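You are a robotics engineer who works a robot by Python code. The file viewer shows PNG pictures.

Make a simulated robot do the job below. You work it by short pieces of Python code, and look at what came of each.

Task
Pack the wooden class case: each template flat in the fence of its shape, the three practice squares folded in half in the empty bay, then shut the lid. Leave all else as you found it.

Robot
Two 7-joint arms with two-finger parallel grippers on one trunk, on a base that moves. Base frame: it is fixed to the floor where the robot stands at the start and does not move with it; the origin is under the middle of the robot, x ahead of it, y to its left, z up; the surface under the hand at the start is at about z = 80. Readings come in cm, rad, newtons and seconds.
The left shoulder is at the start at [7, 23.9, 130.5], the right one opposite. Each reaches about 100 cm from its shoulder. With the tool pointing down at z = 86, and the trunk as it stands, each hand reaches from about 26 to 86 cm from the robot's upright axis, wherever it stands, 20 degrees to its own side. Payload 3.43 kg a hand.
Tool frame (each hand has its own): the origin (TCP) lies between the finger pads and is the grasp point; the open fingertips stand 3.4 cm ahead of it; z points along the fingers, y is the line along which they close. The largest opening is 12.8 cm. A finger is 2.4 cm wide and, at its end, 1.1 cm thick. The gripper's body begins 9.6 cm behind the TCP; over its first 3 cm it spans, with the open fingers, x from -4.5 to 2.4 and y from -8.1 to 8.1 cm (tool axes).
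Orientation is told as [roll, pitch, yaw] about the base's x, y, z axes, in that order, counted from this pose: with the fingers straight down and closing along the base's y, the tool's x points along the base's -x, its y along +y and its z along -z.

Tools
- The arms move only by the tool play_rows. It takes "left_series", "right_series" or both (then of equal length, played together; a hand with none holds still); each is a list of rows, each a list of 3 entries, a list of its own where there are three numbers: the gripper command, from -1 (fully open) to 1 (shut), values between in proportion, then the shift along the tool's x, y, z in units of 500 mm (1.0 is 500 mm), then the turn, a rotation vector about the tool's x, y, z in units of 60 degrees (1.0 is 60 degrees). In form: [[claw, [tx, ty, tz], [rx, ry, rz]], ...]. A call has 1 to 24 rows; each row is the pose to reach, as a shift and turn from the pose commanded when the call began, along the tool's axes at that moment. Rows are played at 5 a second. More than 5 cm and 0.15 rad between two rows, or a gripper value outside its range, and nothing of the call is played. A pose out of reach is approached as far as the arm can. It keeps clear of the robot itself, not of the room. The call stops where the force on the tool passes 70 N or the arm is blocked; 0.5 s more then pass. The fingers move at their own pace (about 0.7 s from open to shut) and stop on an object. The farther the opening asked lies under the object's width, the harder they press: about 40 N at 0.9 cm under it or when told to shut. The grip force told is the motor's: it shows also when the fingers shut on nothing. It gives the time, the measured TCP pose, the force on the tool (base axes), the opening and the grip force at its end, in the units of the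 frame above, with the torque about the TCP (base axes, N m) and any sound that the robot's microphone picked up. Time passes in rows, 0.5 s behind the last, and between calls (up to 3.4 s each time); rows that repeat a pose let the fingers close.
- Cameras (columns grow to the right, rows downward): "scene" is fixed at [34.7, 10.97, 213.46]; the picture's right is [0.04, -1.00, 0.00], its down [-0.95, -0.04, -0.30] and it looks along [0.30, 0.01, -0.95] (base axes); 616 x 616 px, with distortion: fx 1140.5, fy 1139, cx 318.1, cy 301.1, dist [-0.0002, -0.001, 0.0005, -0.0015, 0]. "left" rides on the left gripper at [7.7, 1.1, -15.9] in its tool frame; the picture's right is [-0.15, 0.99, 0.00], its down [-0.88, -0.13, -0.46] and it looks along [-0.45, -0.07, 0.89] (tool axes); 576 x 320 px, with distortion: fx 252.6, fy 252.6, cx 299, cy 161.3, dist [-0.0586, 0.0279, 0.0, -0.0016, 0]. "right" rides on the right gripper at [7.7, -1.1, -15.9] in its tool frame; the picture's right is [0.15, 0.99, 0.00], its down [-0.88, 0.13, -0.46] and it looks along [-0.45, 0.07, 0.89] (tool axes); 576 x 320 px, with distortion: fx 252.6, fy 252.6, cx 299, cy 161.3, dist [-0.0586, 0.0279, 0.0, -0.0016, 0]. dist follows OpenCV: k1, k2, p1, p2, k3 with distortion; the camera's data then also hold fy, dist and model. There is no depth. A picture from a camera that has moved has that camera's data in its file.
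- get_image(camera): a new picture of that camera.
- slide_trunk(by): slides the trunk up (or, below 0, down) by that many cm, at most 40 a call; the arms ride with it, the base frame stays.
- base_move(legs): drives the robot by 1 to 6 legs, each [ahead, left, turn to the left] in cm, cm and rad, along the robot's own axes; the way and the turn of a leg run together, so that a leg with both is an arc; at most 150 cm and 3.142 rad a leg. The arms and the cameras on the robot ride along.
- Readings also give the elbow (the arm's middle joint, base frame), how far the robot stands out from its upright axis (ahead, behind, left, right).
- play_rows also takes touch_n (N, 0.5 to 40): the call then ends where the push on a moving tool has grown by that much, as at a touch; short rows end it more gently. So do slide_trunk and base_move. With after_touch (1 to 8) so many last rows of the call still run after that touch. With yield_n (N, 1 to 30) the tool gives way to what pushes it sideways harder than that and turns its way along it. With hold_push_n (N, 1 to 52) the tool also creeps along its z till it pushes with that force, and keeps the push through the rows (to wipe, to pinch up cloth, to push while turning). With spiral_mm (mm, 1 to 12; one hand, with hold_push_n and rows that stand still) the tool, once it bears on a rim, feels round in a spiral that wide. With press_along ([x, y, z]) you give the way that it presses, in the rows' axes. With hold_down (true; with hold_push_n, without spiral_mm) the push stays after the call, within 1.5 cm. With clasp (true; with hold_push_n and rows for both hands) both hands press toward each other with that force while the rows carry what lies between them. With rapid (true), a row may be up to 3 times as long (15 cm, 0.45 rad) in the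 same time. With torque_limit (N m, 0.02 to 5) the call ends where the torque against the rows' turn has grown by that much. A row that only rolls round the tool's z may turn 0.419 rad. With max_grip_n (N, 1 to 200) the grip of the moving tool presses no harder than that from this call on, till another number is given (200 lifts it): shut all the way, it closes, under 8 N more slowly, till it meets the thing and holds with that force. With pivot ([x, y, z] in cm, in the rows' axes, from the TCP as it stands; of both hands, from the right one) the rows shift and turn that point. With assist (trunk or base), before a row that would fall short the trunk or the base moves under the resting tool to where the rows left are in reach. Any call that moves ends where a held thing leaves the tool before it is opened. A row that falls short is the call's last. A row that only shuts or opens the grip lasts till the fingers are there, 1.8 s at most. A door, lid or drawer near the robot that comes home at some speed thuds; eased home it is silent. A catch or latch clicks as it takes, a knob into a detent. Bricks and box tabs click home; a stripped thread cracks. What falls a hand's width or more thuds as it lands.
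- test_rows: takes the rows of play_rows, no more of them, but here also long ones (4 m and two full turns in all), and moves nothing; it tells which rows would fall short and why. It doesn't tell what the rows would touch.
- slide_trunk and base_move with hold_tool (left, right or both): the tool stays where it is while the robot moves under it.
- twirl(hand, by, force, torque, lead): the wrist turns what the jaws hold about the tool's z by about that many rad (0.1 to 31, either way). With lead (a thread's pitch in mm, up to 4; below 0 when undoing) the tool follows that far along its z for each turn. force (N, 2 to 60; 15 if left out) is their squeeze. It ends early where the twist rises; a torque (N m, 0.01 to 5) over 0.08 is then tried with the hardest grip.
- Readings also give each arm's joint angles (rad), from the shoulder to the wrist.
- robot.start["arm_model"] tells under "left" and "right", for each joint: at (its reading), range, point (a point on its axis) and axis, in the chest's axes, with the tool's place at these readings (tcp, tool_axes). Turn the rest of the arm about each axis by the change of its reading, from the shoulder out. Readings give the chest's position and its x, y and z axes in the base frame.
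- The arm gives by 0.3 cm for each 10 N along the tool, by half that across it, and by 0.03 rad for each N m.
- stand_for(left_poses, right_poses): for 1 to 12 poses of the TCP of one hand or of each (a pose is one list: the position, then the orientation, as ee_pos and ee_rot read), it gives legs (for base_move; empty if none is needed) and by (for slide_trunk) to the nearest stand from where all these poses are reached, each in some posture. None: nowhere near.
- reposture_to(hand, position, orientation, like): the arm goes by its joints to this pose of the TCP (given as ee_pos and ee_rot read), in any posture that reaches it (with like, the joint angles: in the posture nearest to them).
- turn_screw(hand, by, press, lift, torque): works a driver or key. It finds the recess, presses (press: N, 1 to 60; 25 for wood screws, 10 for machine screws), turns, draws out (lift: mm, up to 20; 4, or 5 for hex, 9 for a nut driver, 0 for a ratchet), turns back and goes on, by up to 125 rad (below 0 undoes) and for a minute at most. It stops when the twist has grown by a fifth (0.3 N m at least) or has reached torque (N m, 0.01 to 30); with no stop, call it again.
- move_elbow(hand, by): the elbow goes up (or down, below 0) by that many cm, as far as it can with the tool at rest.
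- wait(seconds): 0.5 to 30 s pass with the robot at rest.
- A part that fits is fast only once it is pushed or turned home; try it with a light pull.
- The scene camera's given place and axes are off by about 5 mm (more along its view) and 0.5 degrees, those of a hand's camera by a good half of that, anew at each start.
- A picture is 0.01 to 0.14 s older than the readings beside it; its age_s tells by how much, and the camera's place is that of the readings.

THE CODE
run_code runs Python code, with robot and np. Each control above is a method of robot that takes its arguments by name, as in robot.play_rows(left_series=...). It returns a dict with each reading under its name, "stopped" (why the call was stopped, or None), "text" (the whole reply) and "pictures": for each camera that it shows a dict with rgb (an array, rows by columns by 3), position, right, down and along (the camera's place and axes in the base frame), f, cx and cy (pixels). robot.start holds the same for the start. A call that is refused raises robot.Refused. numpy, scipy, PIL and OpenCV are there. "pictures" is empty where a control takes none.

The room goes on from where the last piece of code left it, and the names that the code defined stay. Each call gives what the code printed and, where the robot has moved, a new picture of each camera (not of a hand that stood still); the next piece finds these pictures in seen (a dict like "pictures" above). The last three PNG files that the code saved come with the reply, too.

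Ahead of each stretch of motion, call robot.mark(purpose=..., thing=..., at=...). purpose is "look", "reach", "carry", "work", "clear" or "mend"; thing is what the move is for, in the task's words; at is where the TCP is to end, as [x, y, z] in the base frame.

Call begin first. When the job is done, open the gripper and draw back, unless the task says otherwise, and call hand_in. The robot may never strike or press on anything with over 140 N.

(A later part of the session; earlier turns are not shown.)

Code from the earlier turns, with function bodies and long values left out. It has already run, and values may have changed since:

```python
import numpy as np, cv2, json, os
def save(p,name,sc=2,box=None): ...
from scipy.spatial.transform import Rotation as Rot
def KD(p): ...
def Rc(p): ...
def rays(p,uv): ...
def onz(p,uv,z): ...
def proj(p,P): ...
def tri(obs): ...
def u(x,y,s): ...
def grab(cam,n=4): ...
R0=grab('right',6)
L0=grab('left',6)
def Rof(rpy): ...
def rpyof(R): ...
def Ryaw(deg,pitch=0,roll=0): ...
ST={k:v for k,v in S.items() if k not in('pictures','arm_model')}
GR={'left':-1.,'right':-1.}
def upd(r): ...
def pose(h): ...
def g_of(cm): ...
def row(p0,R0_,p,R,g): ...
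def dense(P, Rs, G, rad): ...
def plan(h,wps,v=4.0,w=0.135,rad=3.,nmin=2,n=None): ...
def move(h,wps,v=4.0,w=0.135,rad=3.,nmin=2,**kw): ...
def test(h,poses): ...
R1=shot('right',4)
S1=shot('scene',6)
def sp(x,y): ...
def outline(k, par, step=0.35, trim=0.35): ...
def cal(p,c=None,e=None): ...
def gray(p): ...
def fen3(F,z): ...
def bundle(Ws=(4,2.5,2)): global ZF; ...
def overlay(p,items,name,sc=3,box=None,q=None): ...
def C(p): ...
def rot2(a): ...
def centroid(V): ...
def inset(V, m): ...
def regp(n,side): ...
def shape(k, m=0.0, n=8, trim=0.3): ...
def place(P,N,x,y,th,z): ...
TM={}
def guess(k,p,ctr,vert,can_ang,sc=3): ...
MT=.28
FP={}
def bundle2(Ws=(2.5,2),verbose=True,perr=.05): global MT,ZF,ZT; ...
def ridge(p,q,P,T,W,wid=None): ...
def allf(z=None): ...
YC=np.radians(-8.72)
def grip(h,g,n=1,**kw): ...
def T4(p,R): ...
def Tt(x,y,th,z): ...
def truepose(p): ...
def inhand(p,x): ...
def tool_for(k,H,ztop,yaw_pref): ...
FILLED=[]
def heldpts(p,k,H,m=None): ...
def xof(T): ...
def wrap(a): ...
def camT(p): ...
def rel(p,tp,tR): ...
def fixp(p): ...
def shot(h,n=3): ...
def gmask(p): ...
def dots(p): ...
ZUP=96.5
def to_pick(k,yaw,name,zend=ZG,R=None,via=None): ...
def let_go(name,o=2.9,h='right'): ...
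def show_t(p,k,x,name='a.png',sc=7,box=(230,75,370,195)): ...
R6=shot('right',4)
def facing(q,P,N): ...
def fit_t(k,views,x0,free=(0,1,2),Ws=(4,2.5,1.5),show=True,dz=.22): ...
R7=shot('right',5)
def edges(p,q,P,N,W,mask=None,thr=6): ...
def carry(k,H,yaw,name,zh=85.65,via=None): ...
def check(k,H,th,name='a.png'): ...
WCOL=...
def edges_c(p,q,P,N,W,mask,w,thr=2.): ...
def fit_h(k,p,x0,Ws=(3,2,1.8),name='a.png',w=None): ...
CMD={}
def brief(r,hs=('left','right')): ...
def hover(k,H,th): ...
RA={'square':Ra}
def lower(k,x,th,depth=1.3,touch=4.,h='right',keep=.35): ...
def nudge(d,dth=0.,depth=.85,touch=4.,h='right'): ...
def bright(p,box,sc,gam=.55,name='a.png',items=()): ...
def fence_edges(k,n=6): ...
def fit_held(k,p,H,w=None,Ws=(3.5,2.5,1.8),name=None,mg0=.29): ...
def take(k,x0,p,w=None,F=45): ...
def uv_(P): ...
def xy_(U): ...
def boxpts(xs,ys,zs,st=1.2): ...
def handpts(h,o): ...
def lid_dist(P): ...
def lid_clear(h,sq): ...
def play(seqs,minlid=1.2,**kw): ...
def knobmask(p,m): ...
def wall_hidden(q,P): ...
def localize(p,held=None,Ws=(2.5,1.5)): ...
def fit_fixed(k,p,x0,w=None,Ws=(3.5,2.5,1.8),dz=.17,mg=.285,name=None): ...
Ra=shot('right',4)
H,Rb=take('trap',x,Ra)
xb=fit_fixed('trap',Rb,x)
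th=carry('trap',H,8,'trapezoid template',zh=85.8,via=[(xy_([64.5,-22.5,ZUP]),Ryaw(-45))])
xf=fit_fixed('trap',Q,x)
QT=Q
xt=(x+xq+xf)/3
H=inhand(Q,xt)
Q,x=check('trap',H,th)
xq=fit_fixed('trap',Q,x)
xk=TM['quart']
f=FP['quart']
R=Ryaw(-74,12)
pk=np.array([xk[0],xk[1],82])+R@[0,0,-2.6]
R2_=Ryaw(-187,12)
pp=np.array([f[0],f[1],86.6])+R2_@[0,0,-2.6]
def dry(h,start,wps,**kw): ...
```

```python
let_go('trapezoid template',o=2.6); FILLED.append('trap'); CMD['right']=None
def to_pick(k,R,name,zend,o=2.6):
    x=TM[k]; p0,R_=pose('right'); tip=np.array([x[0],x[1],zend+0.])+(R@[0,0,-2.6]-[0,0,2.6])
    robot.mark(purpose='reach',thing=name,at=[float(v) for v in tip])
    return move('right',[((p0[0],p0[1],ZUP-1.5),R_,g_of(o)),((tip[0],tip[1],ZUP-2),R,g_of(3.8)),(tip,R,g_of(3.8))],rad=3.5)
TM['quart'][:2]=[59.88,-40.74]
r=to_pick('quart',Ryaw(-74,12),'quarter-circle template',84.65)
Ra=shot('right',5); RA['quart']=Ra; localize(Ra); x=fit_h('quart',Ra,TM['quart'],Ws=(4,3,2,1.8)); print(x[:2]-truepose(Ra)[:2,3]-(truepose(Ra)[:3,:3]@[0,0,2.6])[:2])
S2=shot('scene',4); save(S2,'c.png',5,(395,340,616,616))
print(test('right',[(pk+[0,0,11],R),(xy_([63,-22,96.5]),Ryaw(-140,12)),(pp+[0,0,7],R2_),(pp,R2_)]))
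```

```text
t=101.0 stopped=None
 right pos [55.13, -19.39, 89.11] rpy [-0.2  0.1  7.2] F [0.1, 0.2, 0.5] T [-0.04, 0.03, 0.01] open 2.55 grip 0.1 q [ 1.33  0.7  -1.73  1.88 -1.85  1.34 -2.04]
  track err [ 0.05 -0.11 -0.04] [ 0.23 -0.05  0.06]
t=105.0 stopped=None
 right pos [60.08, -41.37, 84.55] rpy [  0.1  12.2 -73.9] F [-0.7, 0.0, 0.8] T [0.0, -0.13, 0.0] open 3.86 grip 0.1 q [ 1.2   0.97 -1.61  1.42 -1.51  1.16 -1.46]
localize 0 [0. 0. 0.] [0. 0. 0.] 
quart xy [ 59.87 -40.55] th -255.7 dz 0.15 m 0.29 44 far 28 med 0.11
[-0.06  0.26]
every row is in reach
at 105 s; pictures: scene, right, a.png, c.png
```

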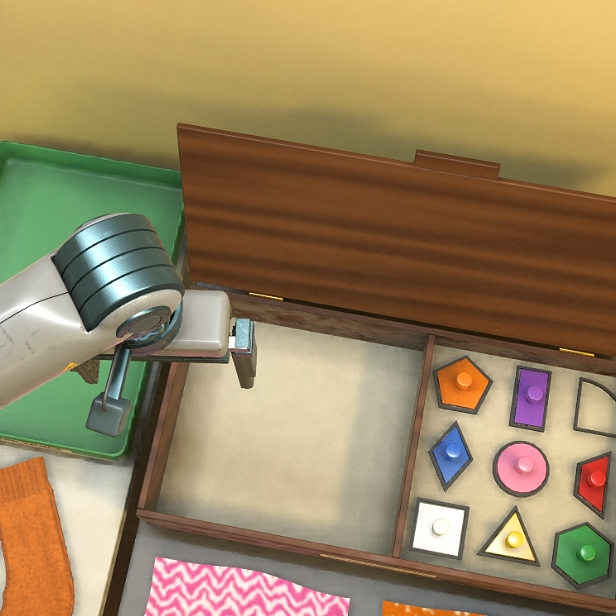

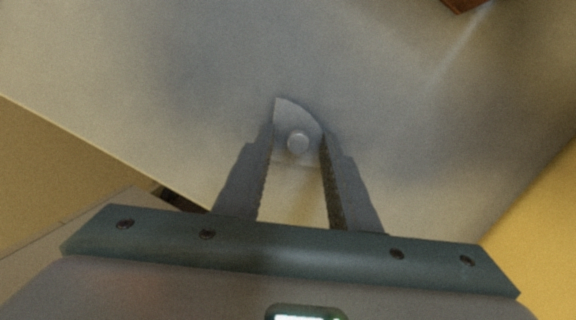

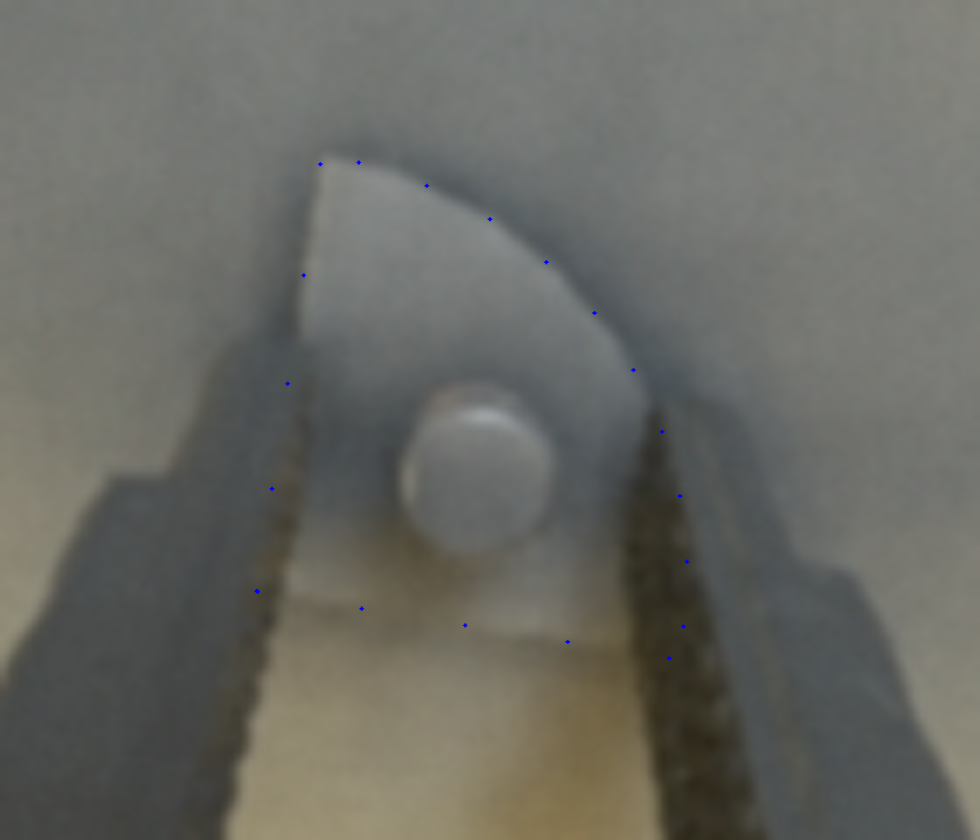

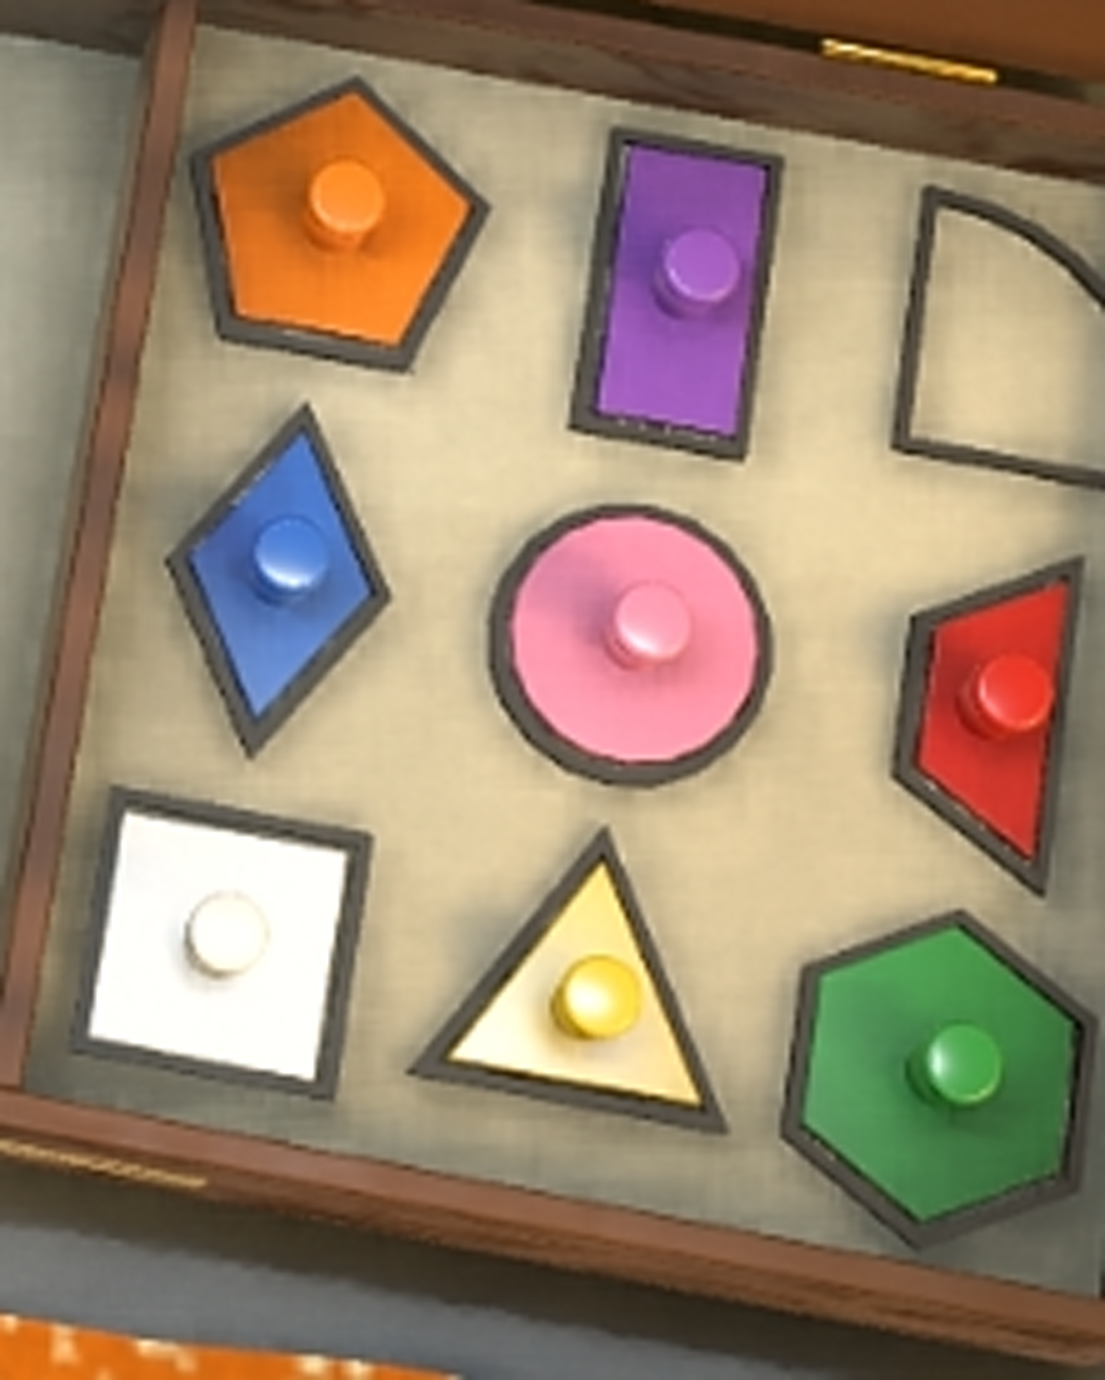

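```python
WCOL['quart']=[.33,.33,.33]
H,Rb=take('quart',x,Ra)
xb=fit_fixed('quart',Rb,x,mg=.30,dz=.05); H=inhand(Rb,xb)
th=carry('quart',H,-187,'quarter-circle template',zh=85.8,via=[(xy_([64,-22,ZUP]),Ryaw(-140,12))])
Q=shot('right',6); localize(Q,('quart',H),Ws=(5,3,2,1.5)); x=xof(truepose(Q)@H); xq=fit_h('quart',Q,x,name=None); xf=fit_fixed('quart',Q,x,mg=.30,dz=.05)
for a in(x,xq,xf): print(a[:2]-FP['quart'][:2],np.degrees(wrap(a[2]-th)),a[3])
bright(Q,(245,75,345,180),9,name='a.png',gam=.8,items=fence_edges('quart')+[(heldpts(Q,'quart',H),(0,0,255))])
```

```text
track err [-0.03  0.03 -0.03] [-0.03  0.11  0.02]
t=105.8 stopped=None
 right pos [59.99, -41.08, 84.52] rpy [  0.   12.2 -73.9] F [-0.6, 0.2, 1.0] T [-0.09, -0.05, 0.01] open 1.56 grip 39.8 q [ 1.2   0.97 -1.61  1.42 -1.51  1.16 -1.45]
localize 0 [0. 0. 0.] [0. 0. 0.] 
quart xy [ 59.86 -40.48] th -255.9 dz 0.15 m 0.28 34 far 16 med 0.08
in hand [-0.35  0.03  4.4 ]
quart fixed xy [ 59.84 -40.46] th -256.0 35 med 0.09
to [ 62.84 -20.52  90.17] yaw 173.5
  lid clearance right (np.float64(3.5), 20, 21)
  track err [-0.1   0.16 -0.02] [-0.23 -0.35  0.08]
t=110.7 stopped=None
 right pos [62.74, -20.36, 90.15] rpy [  0.2  12.6 173.6] F [1.3, -0.8, -0.2] T [0.13, 0.24, 0.03] open 1.56 grip 39.7 q [ 1.26  0.68 -1.6   1.8  -2.08  1.35  1.3 ]
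localize 128 [0.09 0.   0.03] [-0.01 -0.05  0.07] med 0.13
quart xy [ 63.51 -20.45] th -7.3 dz 0.15 m 0.32 42 far 25 med 0.16
quart fixed xy [ 63.48 -20.45] th -7.9 41 med 0.18
[0.08 0.21] 0.0805378168569545 85.80311098338895
[0.07 0.15] 1.3317454919071547 85.80311098338895
[0.04 0.15] 0.7856534596315637 85.80311098338895
at 111 s; pictures: scene, right, b.png, a.png
```

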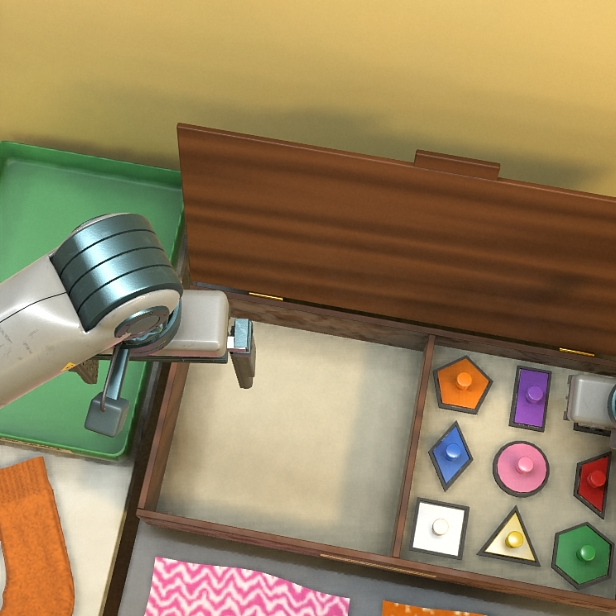

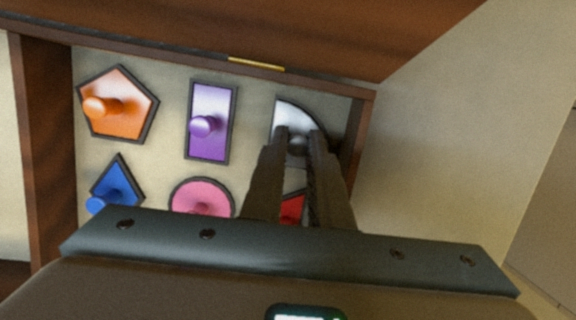

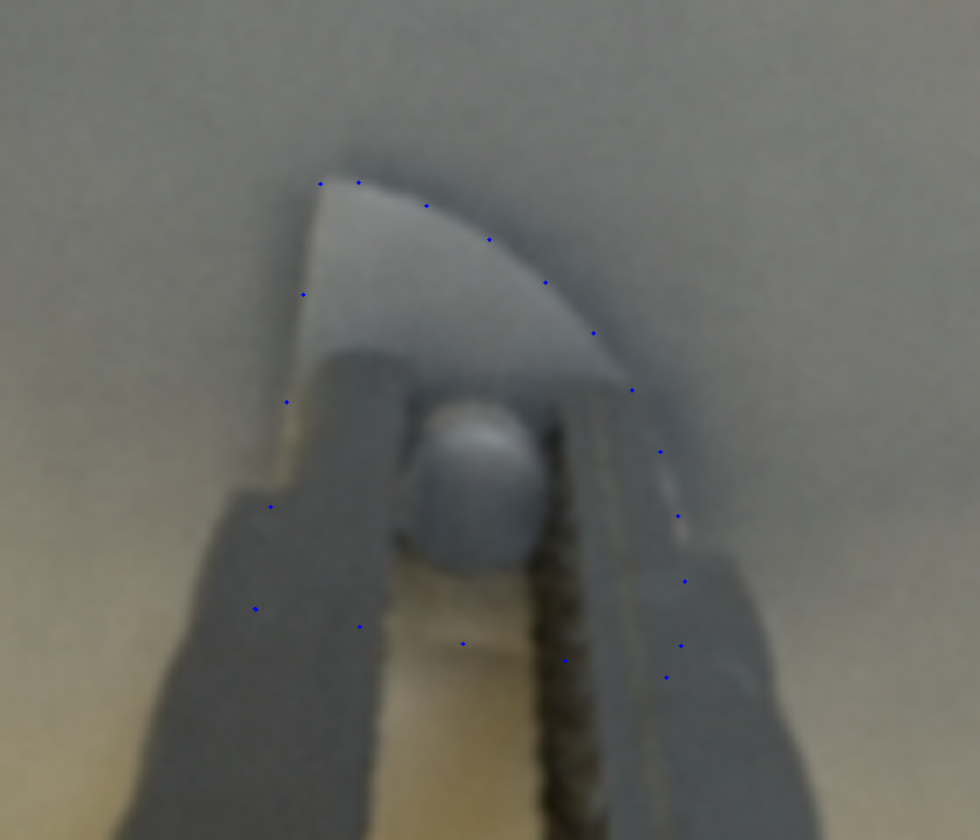

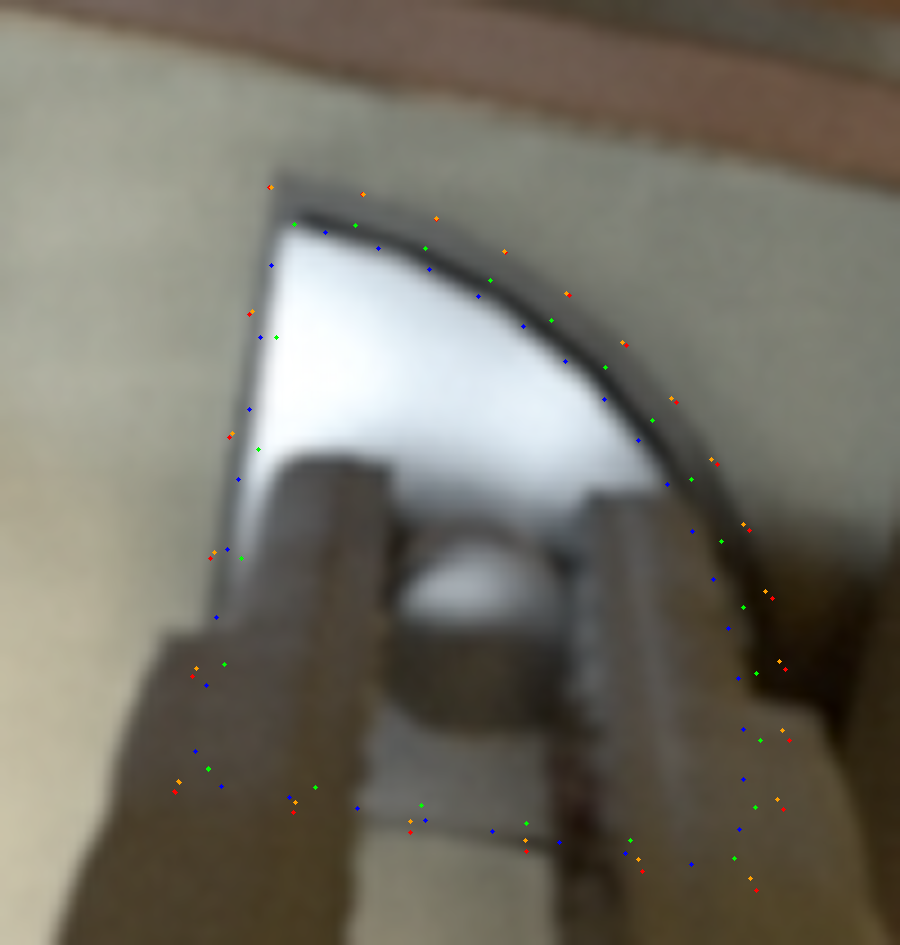

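```python
QQ=Q
CMD['right']=None; xt=(x+xq+xf)/3; H=inhand(Q,xt); xt[0]+=.03
r=lower('quart',xt,th,depth=xt[3]-84.76+.55)
Q=shot('right',6); localize(Q,('quart',H),Ws=(3,2,1.5)); x=xof(truepose(Q)@H); xf=fit_fixed('quart',Q,x,mg=.30,dz=.05)
for a in(x,xf): print(a[:2]-FP['quart'][:2],np.degrees(wrap(a[2]-th)),a[3])
bright(Q,(245,75,345,180),9,name='a.png',gam=.8,items=fence_edges('quart'))
```

```text
lid clearance right (np.float64(3.5), 8, 9)
  track err [ 0.01 -0.04  0.  ] [-0.04  0.12  0.09]
t=113.1 stopped=stopped in row 9 (right hand): the force on the tool changed by as much as was asked; the commanded pose now lies on the row's line, as far along as the tool got
 right pos [62.66, -20.56, 89.13] rpy [  0.2  12.5 173. ] F [1.1, -0.3, 0.4] T [0.04, 0.18, 0.01] open 1.56 grip 39.5 q [ 1.24  0.68 -1.6   1.79 -2.09  1.34  1.3 ]
localize 123 [0.09 0.03 0.  ] [-0.04 -0.03  0.03] med 0.16
quart fixed xy [ 63.34 -20.6 ] th -9.3 39 med 0.13
[-0.03 -0.03] 0.08871730678801999 84.76501920189963
[-0.09 -0.01] -0.6263883705999659 84.76501920189963
at 113 s; pictures: scene, right, a.png
```

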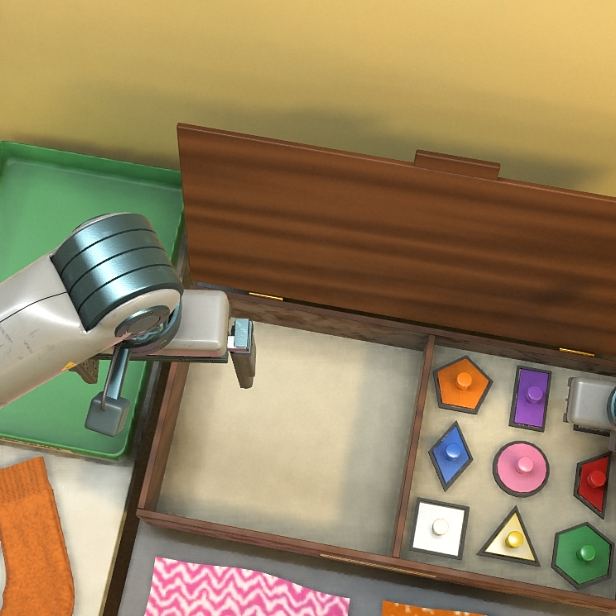

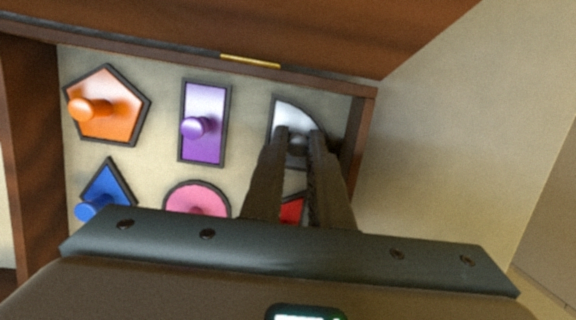

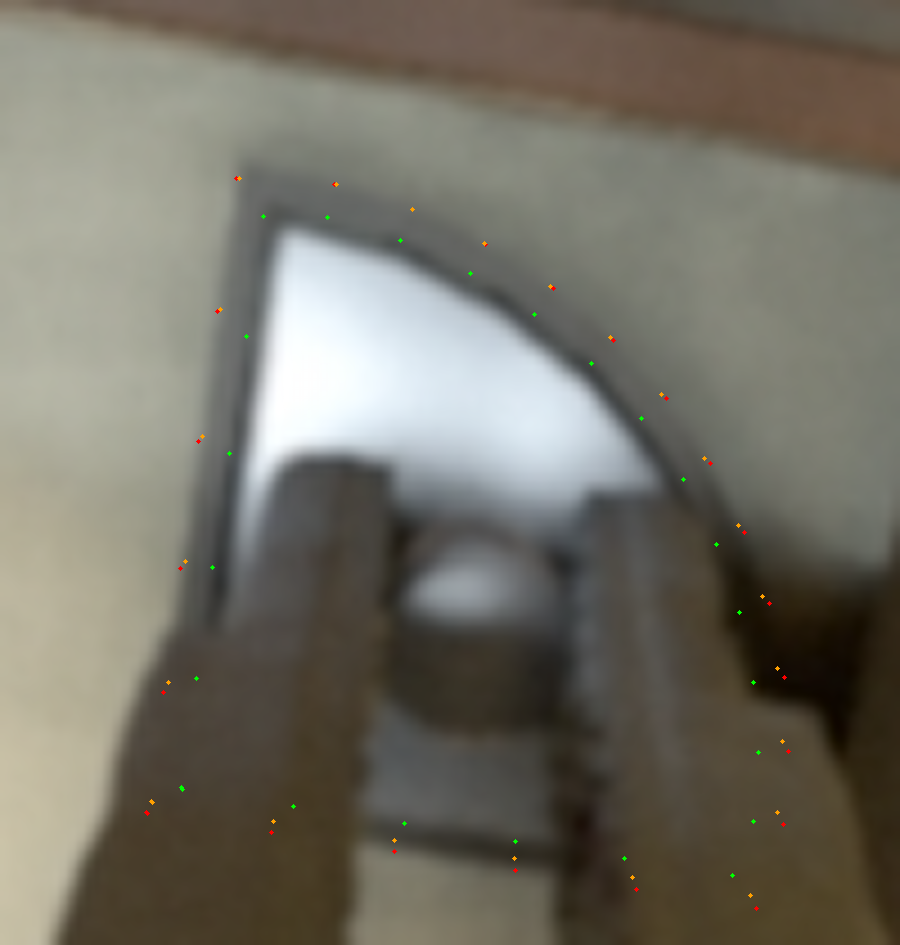

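```python
QQ2=Q
def PU(u_,v_,z): return xy_([u_,v_,z])
def RU(phi,pitch=0,roll=0): return Ryaw(np.degrees(YC)+phi,pitch,roll)
def pl(p,R): return [float(a) for a in p]+[float(a) for a in rpyof(R)]
print('case',uv_(tri([(C(S1),u(275,1022,2)),(C(R0),u(1706,263,3)),(C(L0),u(990,40,3))])[0]),uv_(tri([(C(S1),u(792,1112,2)),(C(R0),u(1303,124,3)),(C(L0),u(447,57,3))])[0]))
print('bay floor',uv_(tri([(C(R0),u(1392,538,3)),(C(L0),u(949,441,3))])[0]),uv_(onz(C(S1),u(313,1020,2),80.4)),uv_(onz(C(S1),u(843,703,2),80.4)))
for nm,uv in dict(pur1=(873,96),pur2=(537,373),pur3=(165,0),or2=(938,28),tab=(105,0),tab2=(660,530)).items(): print(nm,uv_(onz(C(R1),u(*uv,3),79.9)))
for uv in((311,1114),(699,1196),(765,1201),(278,1040),(213,1231)): print(uv_(onz(C(S1),u(*uv,2),79.9)))
Lp=[];Rp=[]
for vc in(-28,-1.3,25.2):
    Lp.append(pl(PU(29,vc+9.5,83.5),RU(90))); Rp.append(pl(PU(29,vc-9.5,83.5),RU(90)))
for uu,z in((62,100),(51,85)):
    Lp.append(pl(PU(uu,33.5,z),RU(90))); Rp.append(pl(PU(uu,14.5,z),RU(90)))
def sf(L,R_): 
    r=robot.stand_for(left_poses=L,right_poses=R_); return r['text']
print('all',sf(Lp,Rp))
for i in range(3): print(i,sf([Lp[i]]+Lp[3:],[Rp[i]]+Rp[3:])); print('  pick only',sf([Lp[i]],[Rp[i]]))
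print('bay',sf(Lp[3:],Rp[3:]))
```

```text
case [44.17 38.43 88.05] [44.85  9.73 87.58]
bay floor [70.32 37.84 80.34] [45.69 37.6  80.4 ] [70.19 10.44 80.4 ]
pur1 [ 40.62 -16.66  79.9 ]
pur2 [ 39.96 -39.46  79.9 ]
pur3 [ 18.4  -39.04  79.9 ]
or2 [ 40.23 -12.63  79.9 ]
tab [ 16.9 -41.1  79.9]
tab2 [ 51.04 -41.26  79.9 ]
[40.5  36.57 79.9 ]
[40.12 13.85 79.9 ]
[40.55 10.11 79.9 ]
[44.24 39.41 79.9 ]
[33.15 40.52 79.9 ]
all legs: []
by: 0.0
0 legs: []
by: 0.0
  pick only legs: []
by: 0.0
1 legs: []
by: 0.0
  pick only legs: []
by: 0.0
2 legs: [[7.5, 0.0, 0.0]]
by: 0.0
  pick only legs: []
by: 0.0
bay legs: [[7.5, 0.0, 0.0]]
by: 0.0
at 113 s; pictures: scene
```

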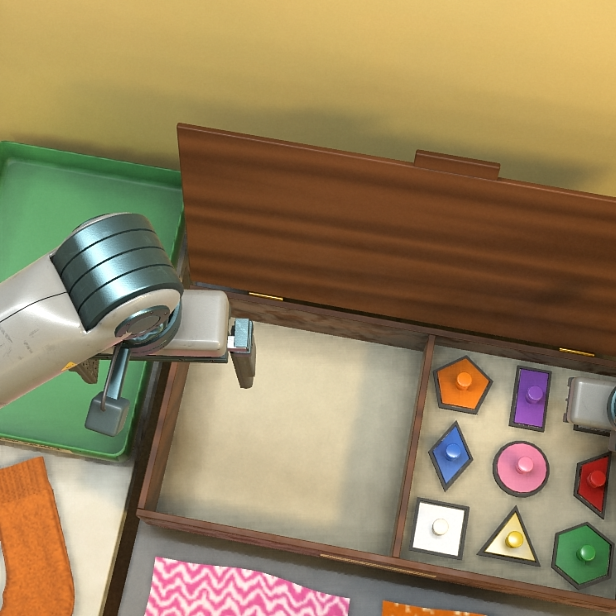

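```python
def series(h,poses):
    p0,R0_=pose(h); out=[]; prev=np.zeros(3)
    for p,R in poses:
        rv=Rot.from_matrix(R0_.T@R).as_rotvec(); n=np.linalg.norm(rv)
        if n>1e-6:
            alt=rv*(1-2*np.pi/n)
            if np.linalg.norm(alt-prev)<np.linalg.norm(rv-prev): rv=alt
        prev=rv; out.append([float(GR[h]),[float(a) for a in R0_.T@(np.array(p)-p0)/50],[float(a) for a in rv/np.radians(60)]])
    return out
def test2(L,R_):
    a={}
    if L: a['left_series']=series('left',L)
    if R_: a['right_series']=series('right',R_)
    return robot.test_rows(**a)['text']
pr,Rr=pose('right'); pL,RL=pose('left')
for nm,vc in(('purple',-28),('orange',-1.3),('pink',25.2)):
    L=[(pL,RL),(PU(40,max(vc+9.5,15),104),RU(55)),(PU(29,vc+9.5,100),RU(90)),(PU(29,vc+9.5,83.5),RU(90)),(PU(29,vc+9.5,104),RU(90)),(PU(61,33.5,104),RU(90)),(PU(61,33.5,96),RU(90)),(PU(50,33.5,85),RU(90))]
    R_=[(pr+[-2,0,8],Rr),(PU(42,min(vc-9.5,-5),102),RU(-230)),(PU(29,vc-9.5,100),RU(90)),(PU(29,vc-9.5,83.5),RU(90)),(PU(29,vc-9.5,104),RU(90)),(PU(61,14.5,104),RU(90)),(PU(61,14.5,96),RU(90)),(PU(50,14.5,85),RU(90))]
    print(nm,test2(L,R_),'\n')
```

```text
purple right hand would fall short: row 3, 4, 5, 6, 7 (row 3: joint 4 at its end (1 is at the shoulder); short by 8.4 cm and 0.436 rad; another posture of the arm reaches the last pose; with assist the robot looks for a place from which the rows are in reach) 

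orange left hand would fall short: row 5 (row 5: joint 4 at its end (1 is at the shoulder); short by 2.1 cm and 0.0 rad; another posture of the arm reaches the last pose; with assist the robot looks for a place from which the rows are in reach)
right hand would fall short: row 3, 4, 5, 6 (row 3: joint 4 at its end (1 is at the shoulder); short by 10.0 cm and 0.524 rad; another posture of the arm reaches the last pose; with assist the robot looks for a place from which the rows are in reach) 

pink left hand would fall short: row 3, 4, 5 (row 3: joint 4 at its end (1 is at the shoulder); short by 3.6 cm and 0.192 rad; another posture of the arm reaches the last pose; with assist the robot looks for a place from which the rows are in reach)
right hand would fall short: row 3, 4, 5, 6 (row 3: joint 6, 7 at its end (1 is at the shoulder); short by 18.9 cm and 0.541 rad; another posture of the arm reaches the last pose; with assist the robot looks for a place from which the rows are in reach)
at 113 s; pictures: scene
```

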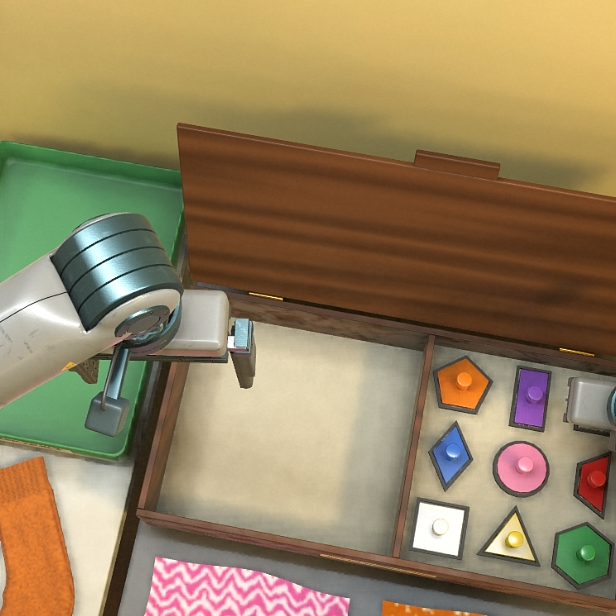

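```python
PIT=8
def trial(db,dz,dv=0.,which=(('purple',-28),('orange',-1.3),('pink',25.2))):
    o=np.r_[xy_([db,-dv,0])[:2],-dz]
    for nm,vc in which:
        A=RU(90,PIT); B=RU(-90,PIT)
        L=[(pL,RL),(PU(40,max(vc+9.5,15),104)+o,RU(55,PIT))]+[(PU(a,b,c)+o,A) for a,b,c in[(29,vc+10.2,97),(29,vc+10.2,83.5),(31,vc+10.2,98),(38,vc+10.2,104),(60,34.2,104),(60,34.2,96),(51,34.2,85)]]
        R_=[(pr+[-2,0,8],Rr),(PU(42,min(vc-9.5,-8),102)+o,RU(-130,PIT))]+[(PU(a,b,c)+o,B) for a,b,c in[(29,vc-10.2,97),(29,vc-10.2,83.5),(31,vc-10.2,98),(38,vc-10.2,104),(60,13.8,104),(60,13.8,96),(51,13.8,85)]]
        print(db,dz,dv,nm,test2(L,R_).replace('(1 is at the shoulder)','').replace('; with assist the robot looks for a place from which the rows are in reach','').replace('; another posture of the arm reaches the last pose',''))
for db,dz in((0,0),(0,8),(6,0),(10,0)): trial(db,dz)
```

```text
0 0 0.0 purple right hand would fall short: row 3, 4, 5, 6 (row 3: joint 4 at its end ; short by 7.1 cm and 0.349 rad)
0 0 0.0 orange left hand would fall short: row 3 (row 3: joint 4 at its end ; short by 1.7 cm and 0.07 rad)
right hand would fall short: row 3, 4, 5, 6 (row 3: joint 4 at its end ; short by 13.8 cm and 0.681 rad)
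0 0 0.0 pink every row is in reach
0 8 0.0 purple every row is in reach
0 8 0.0 orange right hand would fall short: row 3, 4, 5, 6 (row 3: joint 4 at its end ; short by 9.7 cm and 0.489 rad)
0 8 0.0 pink every row is in reach
6 0 0.0 purple every row is in reach
6 0 0.0 orange right hand would fall short: row 3, 4, 5 (row 3: joint 4 at its end ; short by 5.7 cm and 0.279 rad)
6 0 0.0 pink every row is in reach
10 0 0.0 purple every row is in reach
10 0 0.0 orange every row is in reach
10 0 0.0 pink every row is in reach
at 113 s; pictures: scene
```

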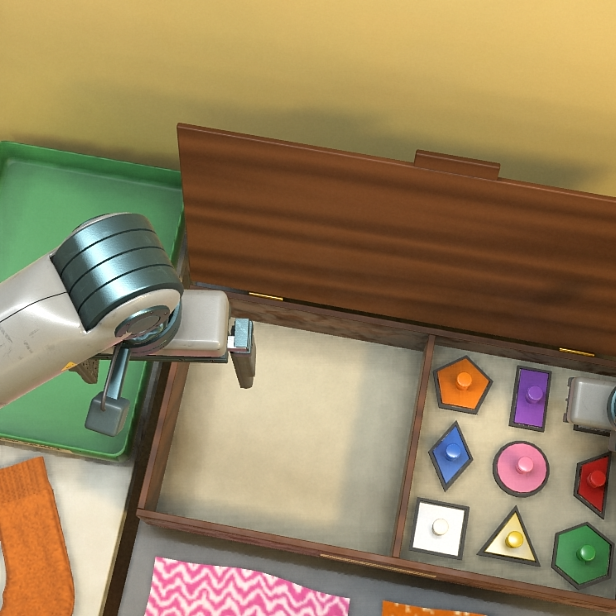

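```python
print('grey foot',tri([(C(R0),u(380,205,3)),(C(RA['pent']),(133,92)),(C(RA['tri']),(137,142))]))
print('cable tip',tri([(C(R0),u(372,208,3)),(C(RA['pent']),(130,100)),(C(RA['tri']),(136,150))]))
print('bin',tri([(C(RA['pent']),(223,62)),(C(RA['tri']),(217,106))]))
for q in [(0,225),(80,175),(155,125),(72,170),(47,186),(0,280)]:
    d=rays(C(R1),q)[0]; o=C(R1)['position']; print(q,d,'z0',onz(C(R1),q,0),'y=-90',o+d*(-90-o[1])/d[1])
im=np.vstack([np.hstack([RA['quart']['rgb'],RA['rect']['rgb']]),np.hstack([QQ['rgb'],RA['tri']['rgb']]),np.hstack([R1['rgb'],RA['trap']['rgb']])])
save(im,'a.png',1.5)
print(ST['right_elbow'],ST['stands out'])
```

```text
grey foot (array([ 70.55, -91.56,  25.19]), [array([-0.3, -1.3]), array([-0.8,  3.4]), array([ 0.8, -1.7])])
cable tip (array([ 69.92, -88.17,  32.13]), [array([ 0.1, -0.6]), array([-0.3,  1.9]), array([ 0., -1.])])
bin (array([ 54.26, -65.88,  26.78]), [array([-0.4, -0.2]), array([0.4, 0.1])])
(0, 225) [-0.25 -0.84 -0.48] z0 [ -23.23 -227.75    0.  ] y=-90 [ 18.16 -90.    79.51]
(80, 175) [-0.22 -0.73 -0.64] z0 [  -1.98 -157.38    0.  ] y=-90 [ 18.21 -90.    59.09]
(155, 125) [-0.17 -0.55 -0.82] z0 [  14.52 -101.35    0.  ] y=-90 [ 17.97 -90.    16.98]
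(72, 170) [-0.24 -0.73 -0.64] z0 [  -6.51 -157.27    0.  ] y=-90 [ 15.92 -90.    59.05]
(47, 186) [-0.25 -0.77 -0.59] z0 [ -12.91 -178.01    0.  ] y=-90 [ 16.14 -90.    66.99]
(0, 280) [-0.16 -0.9  -0.41] z0 [  -7.75 -283.32    0.  ] y=-90 [ 26.54 -90.    87.87]
[40.4, -48.5, 119.2] [69.0, 30.0, 60.0, 56.0]
at 113 s; pictures: a.png
```

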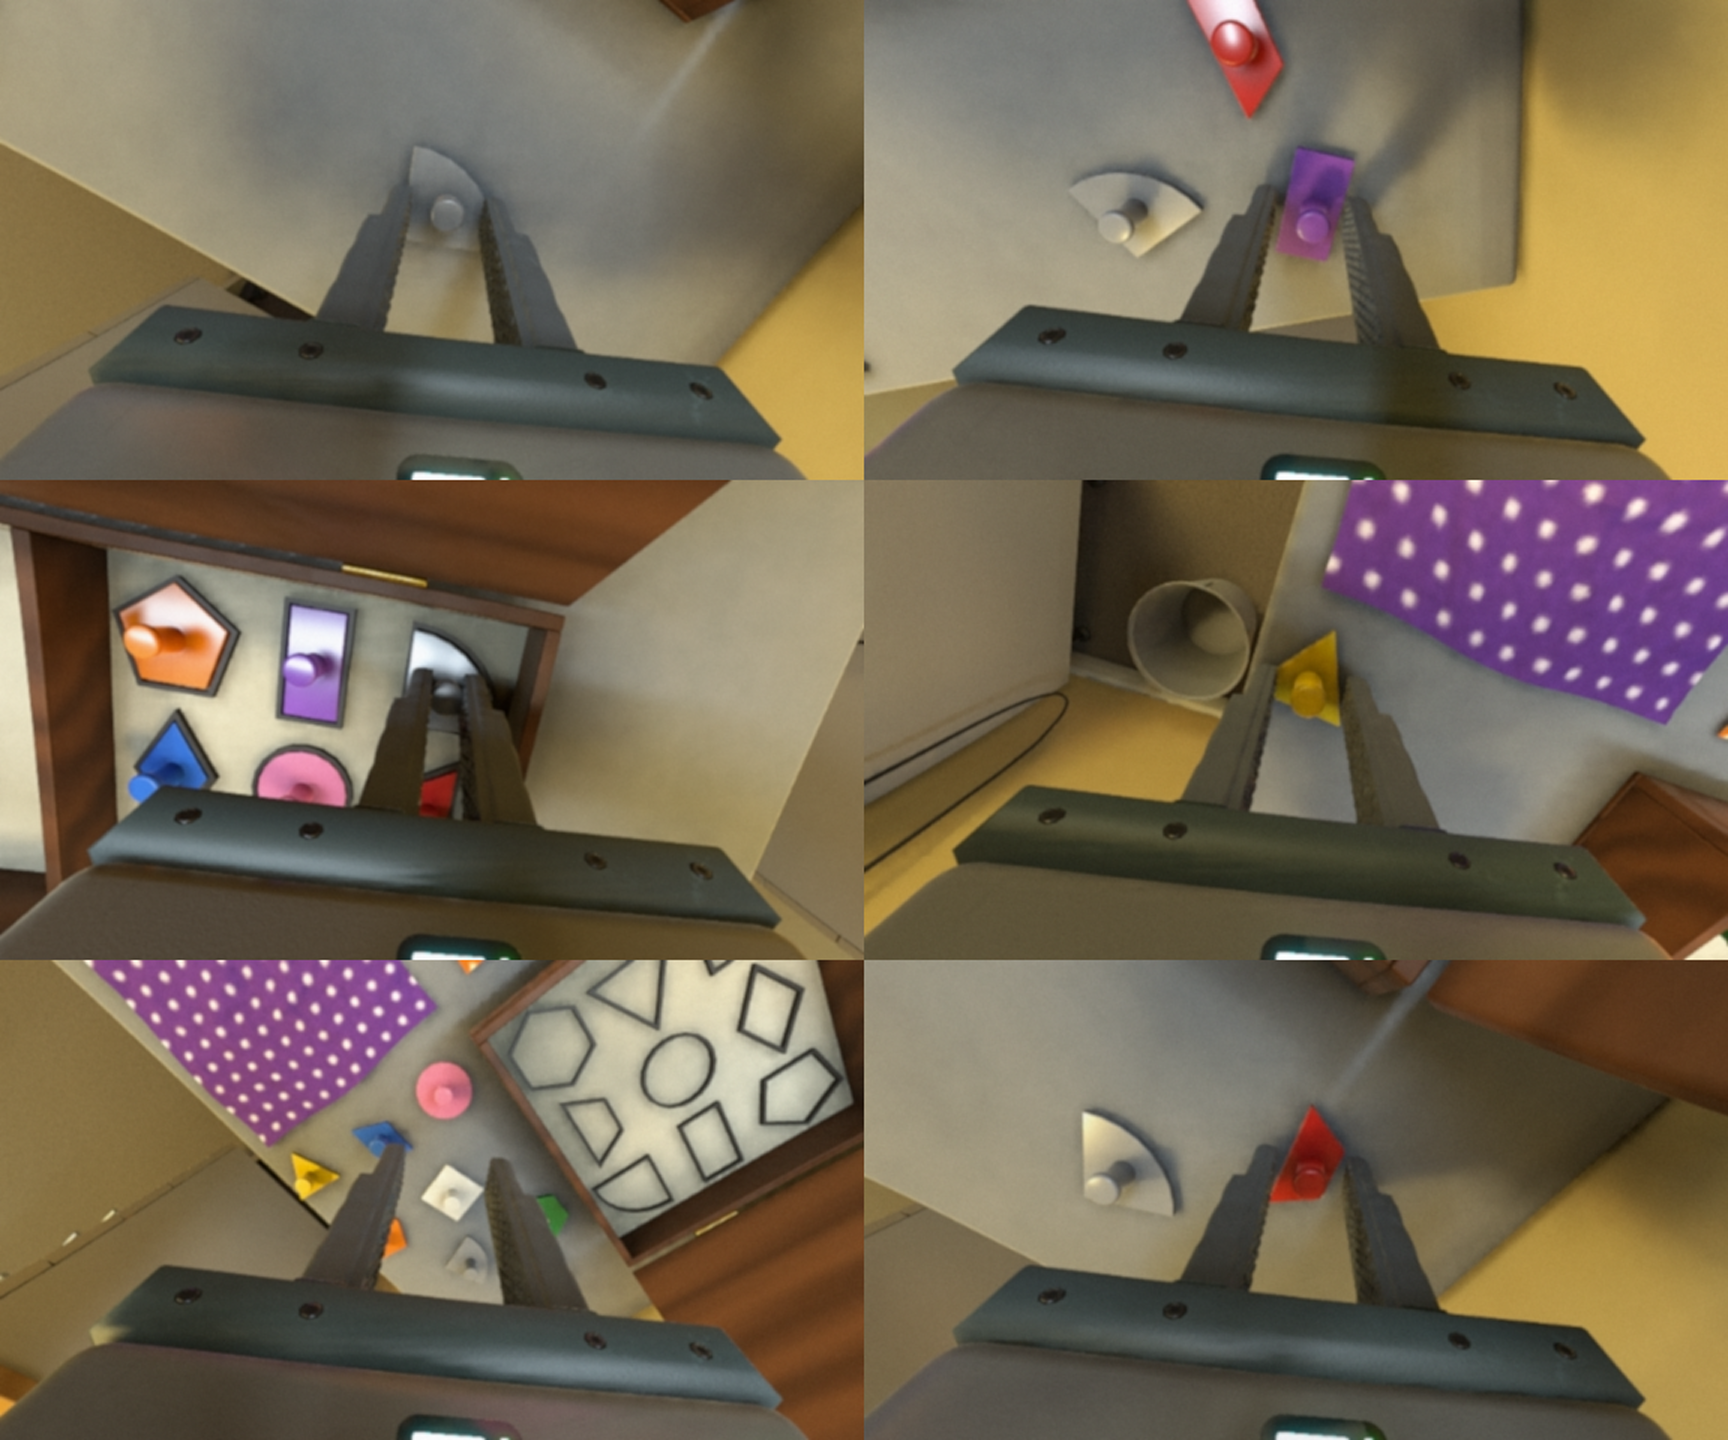

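```python
let_go('quarter-circle template',o=2.7); FILLED.append('quart'); CMD['right']=None
def plan2(wl,wr,**kw):
    a=plan('left',wl,**kw); b=plan('right',wr,**kw); n=max(len(a),len(b))
    return {'left':plan('left',wl,n=n,**kw),'right':plan('right',wr,n=n,**kw)}
from scipy.spatial import cKDTree
def gap2(seqs):
    d=[]
    for (p,R,g),(p2,R2,g2) in zip(seqs['left'],seqs['right']):
        d.append(cKDTree(p+handpts('left',6.4*(1-g))@R.T).query(p2+handpts('right',6.4*(1-g2))@R2.T)[0].min())
    return round(min(d),1)
A=RU(90,PIT); B=RU(-90,PIT); pr,Rr=pose('right')
robot.mark(purpose='reach',thing='pink practice square',at=[float(v) for v in PU(29,15,100)])
sq=plan2([(PU(39,35.5,101),A,g_of(4.5))],[(pr+Rr@[0,0,-7.5],Rr),(PU(52,-3,100),RU(-135,PIT),g_of(4.5)),(PU(39,15,101),B,g_of(4.5))],rad=4)
print(len(sq['left']),gap2(sq),lid_clear('left',sq['left']),lid_clear('right',sq['right']))
r=play(sq)
S3=shot('scene',4); save(S3,'c.png',5,(395,340,616,616))
if not r['stopped']:
    r=upd(robot.base_move(legs=[[-9.9,1.5,0.]])); CMD.clear(); brief(r); print(ST['robot x, y, heading'])
    CL=shot('left',5); CR=shot('right',5); save(CL,'a.png',3); save(CR,'b.png',3)
    print(uv_(CL['tp']),uv_(pose('left')[0]),uv_(CR['tp']),uv_(pose('right')[0]))
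```

```text
t=113.7 stopped=None
 right pos [62.65, -20.54, 89.12] rpy [  0.2  12.4 173. ] F [0.6, -0.1, 0.3] T [0.02, 0.12, 0.02] open 2.66 grip 0.0 q [ 1.24  0.68 -1.6   1.79 -2.09  1.34  1.3 ]
15 4.6 (np.float64(20.0), 0, 15) (np.float64(4.5), 0, 15)
  track err [-0.08 -0.01  0.06] [-0.17  0.14  0.01]
  track err [ 0.07 -0.01  0.05] [ 0.17 -0.14 -0.07]
t=118.3 stopped=None
 left pos [43.85, 29.17, 101.06] rpy [ 0.1  8.2 81.3] F [0.2, 0.1, 0.1] T [-0.01, 0.04, 0.01] open 4.41 grip 0.2 q [ 1.31  1.14 -1.46  2.29 -1.65  1.43 -0.58]
 right pos [40.89, 8.9, 101.05] rpy [  0.1   8.2 -98.8] F [-0.3, -0.3, -0.2] T [0.08, -0.06, 0.01] open 4.46 grip 0.0 q [ 1.43  0.15 -1.61  2.1  -1.8   1.47  0.54]
t=120.3 stopped=None
 left pos [33.88, 30.7, 101.02] rpy [ 0.2  8.3 81.3] F [0.3, -0.1, 0.2] T [0.01, 0.04, 0.0] open 4.41 grip 0.2 q [ 1.31  1.14 -1.46  2.29 -1.65  1.43 -0.58]
 right pos [30.95, 10.42, 100.91] rpy [  0.1   8.2 -98.9] F [-0.5, 0.6, 0.4] T [-0.11, -0.1, -0.02] open 4.46 grip 0.0 q [ 1.43  0.15 -1.61  2.1  -1.8   1.47  0.54]
[-10.02, 1.43, 0.004]
[ 28.8   35.41 101.02] [ 28.83  35.48 101.02] [ 29.    15.03 100.93] [ 29.01  14.99 100.91]
at 120 s; pictures: scene, right, left, c.png, a.png, b.png
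```

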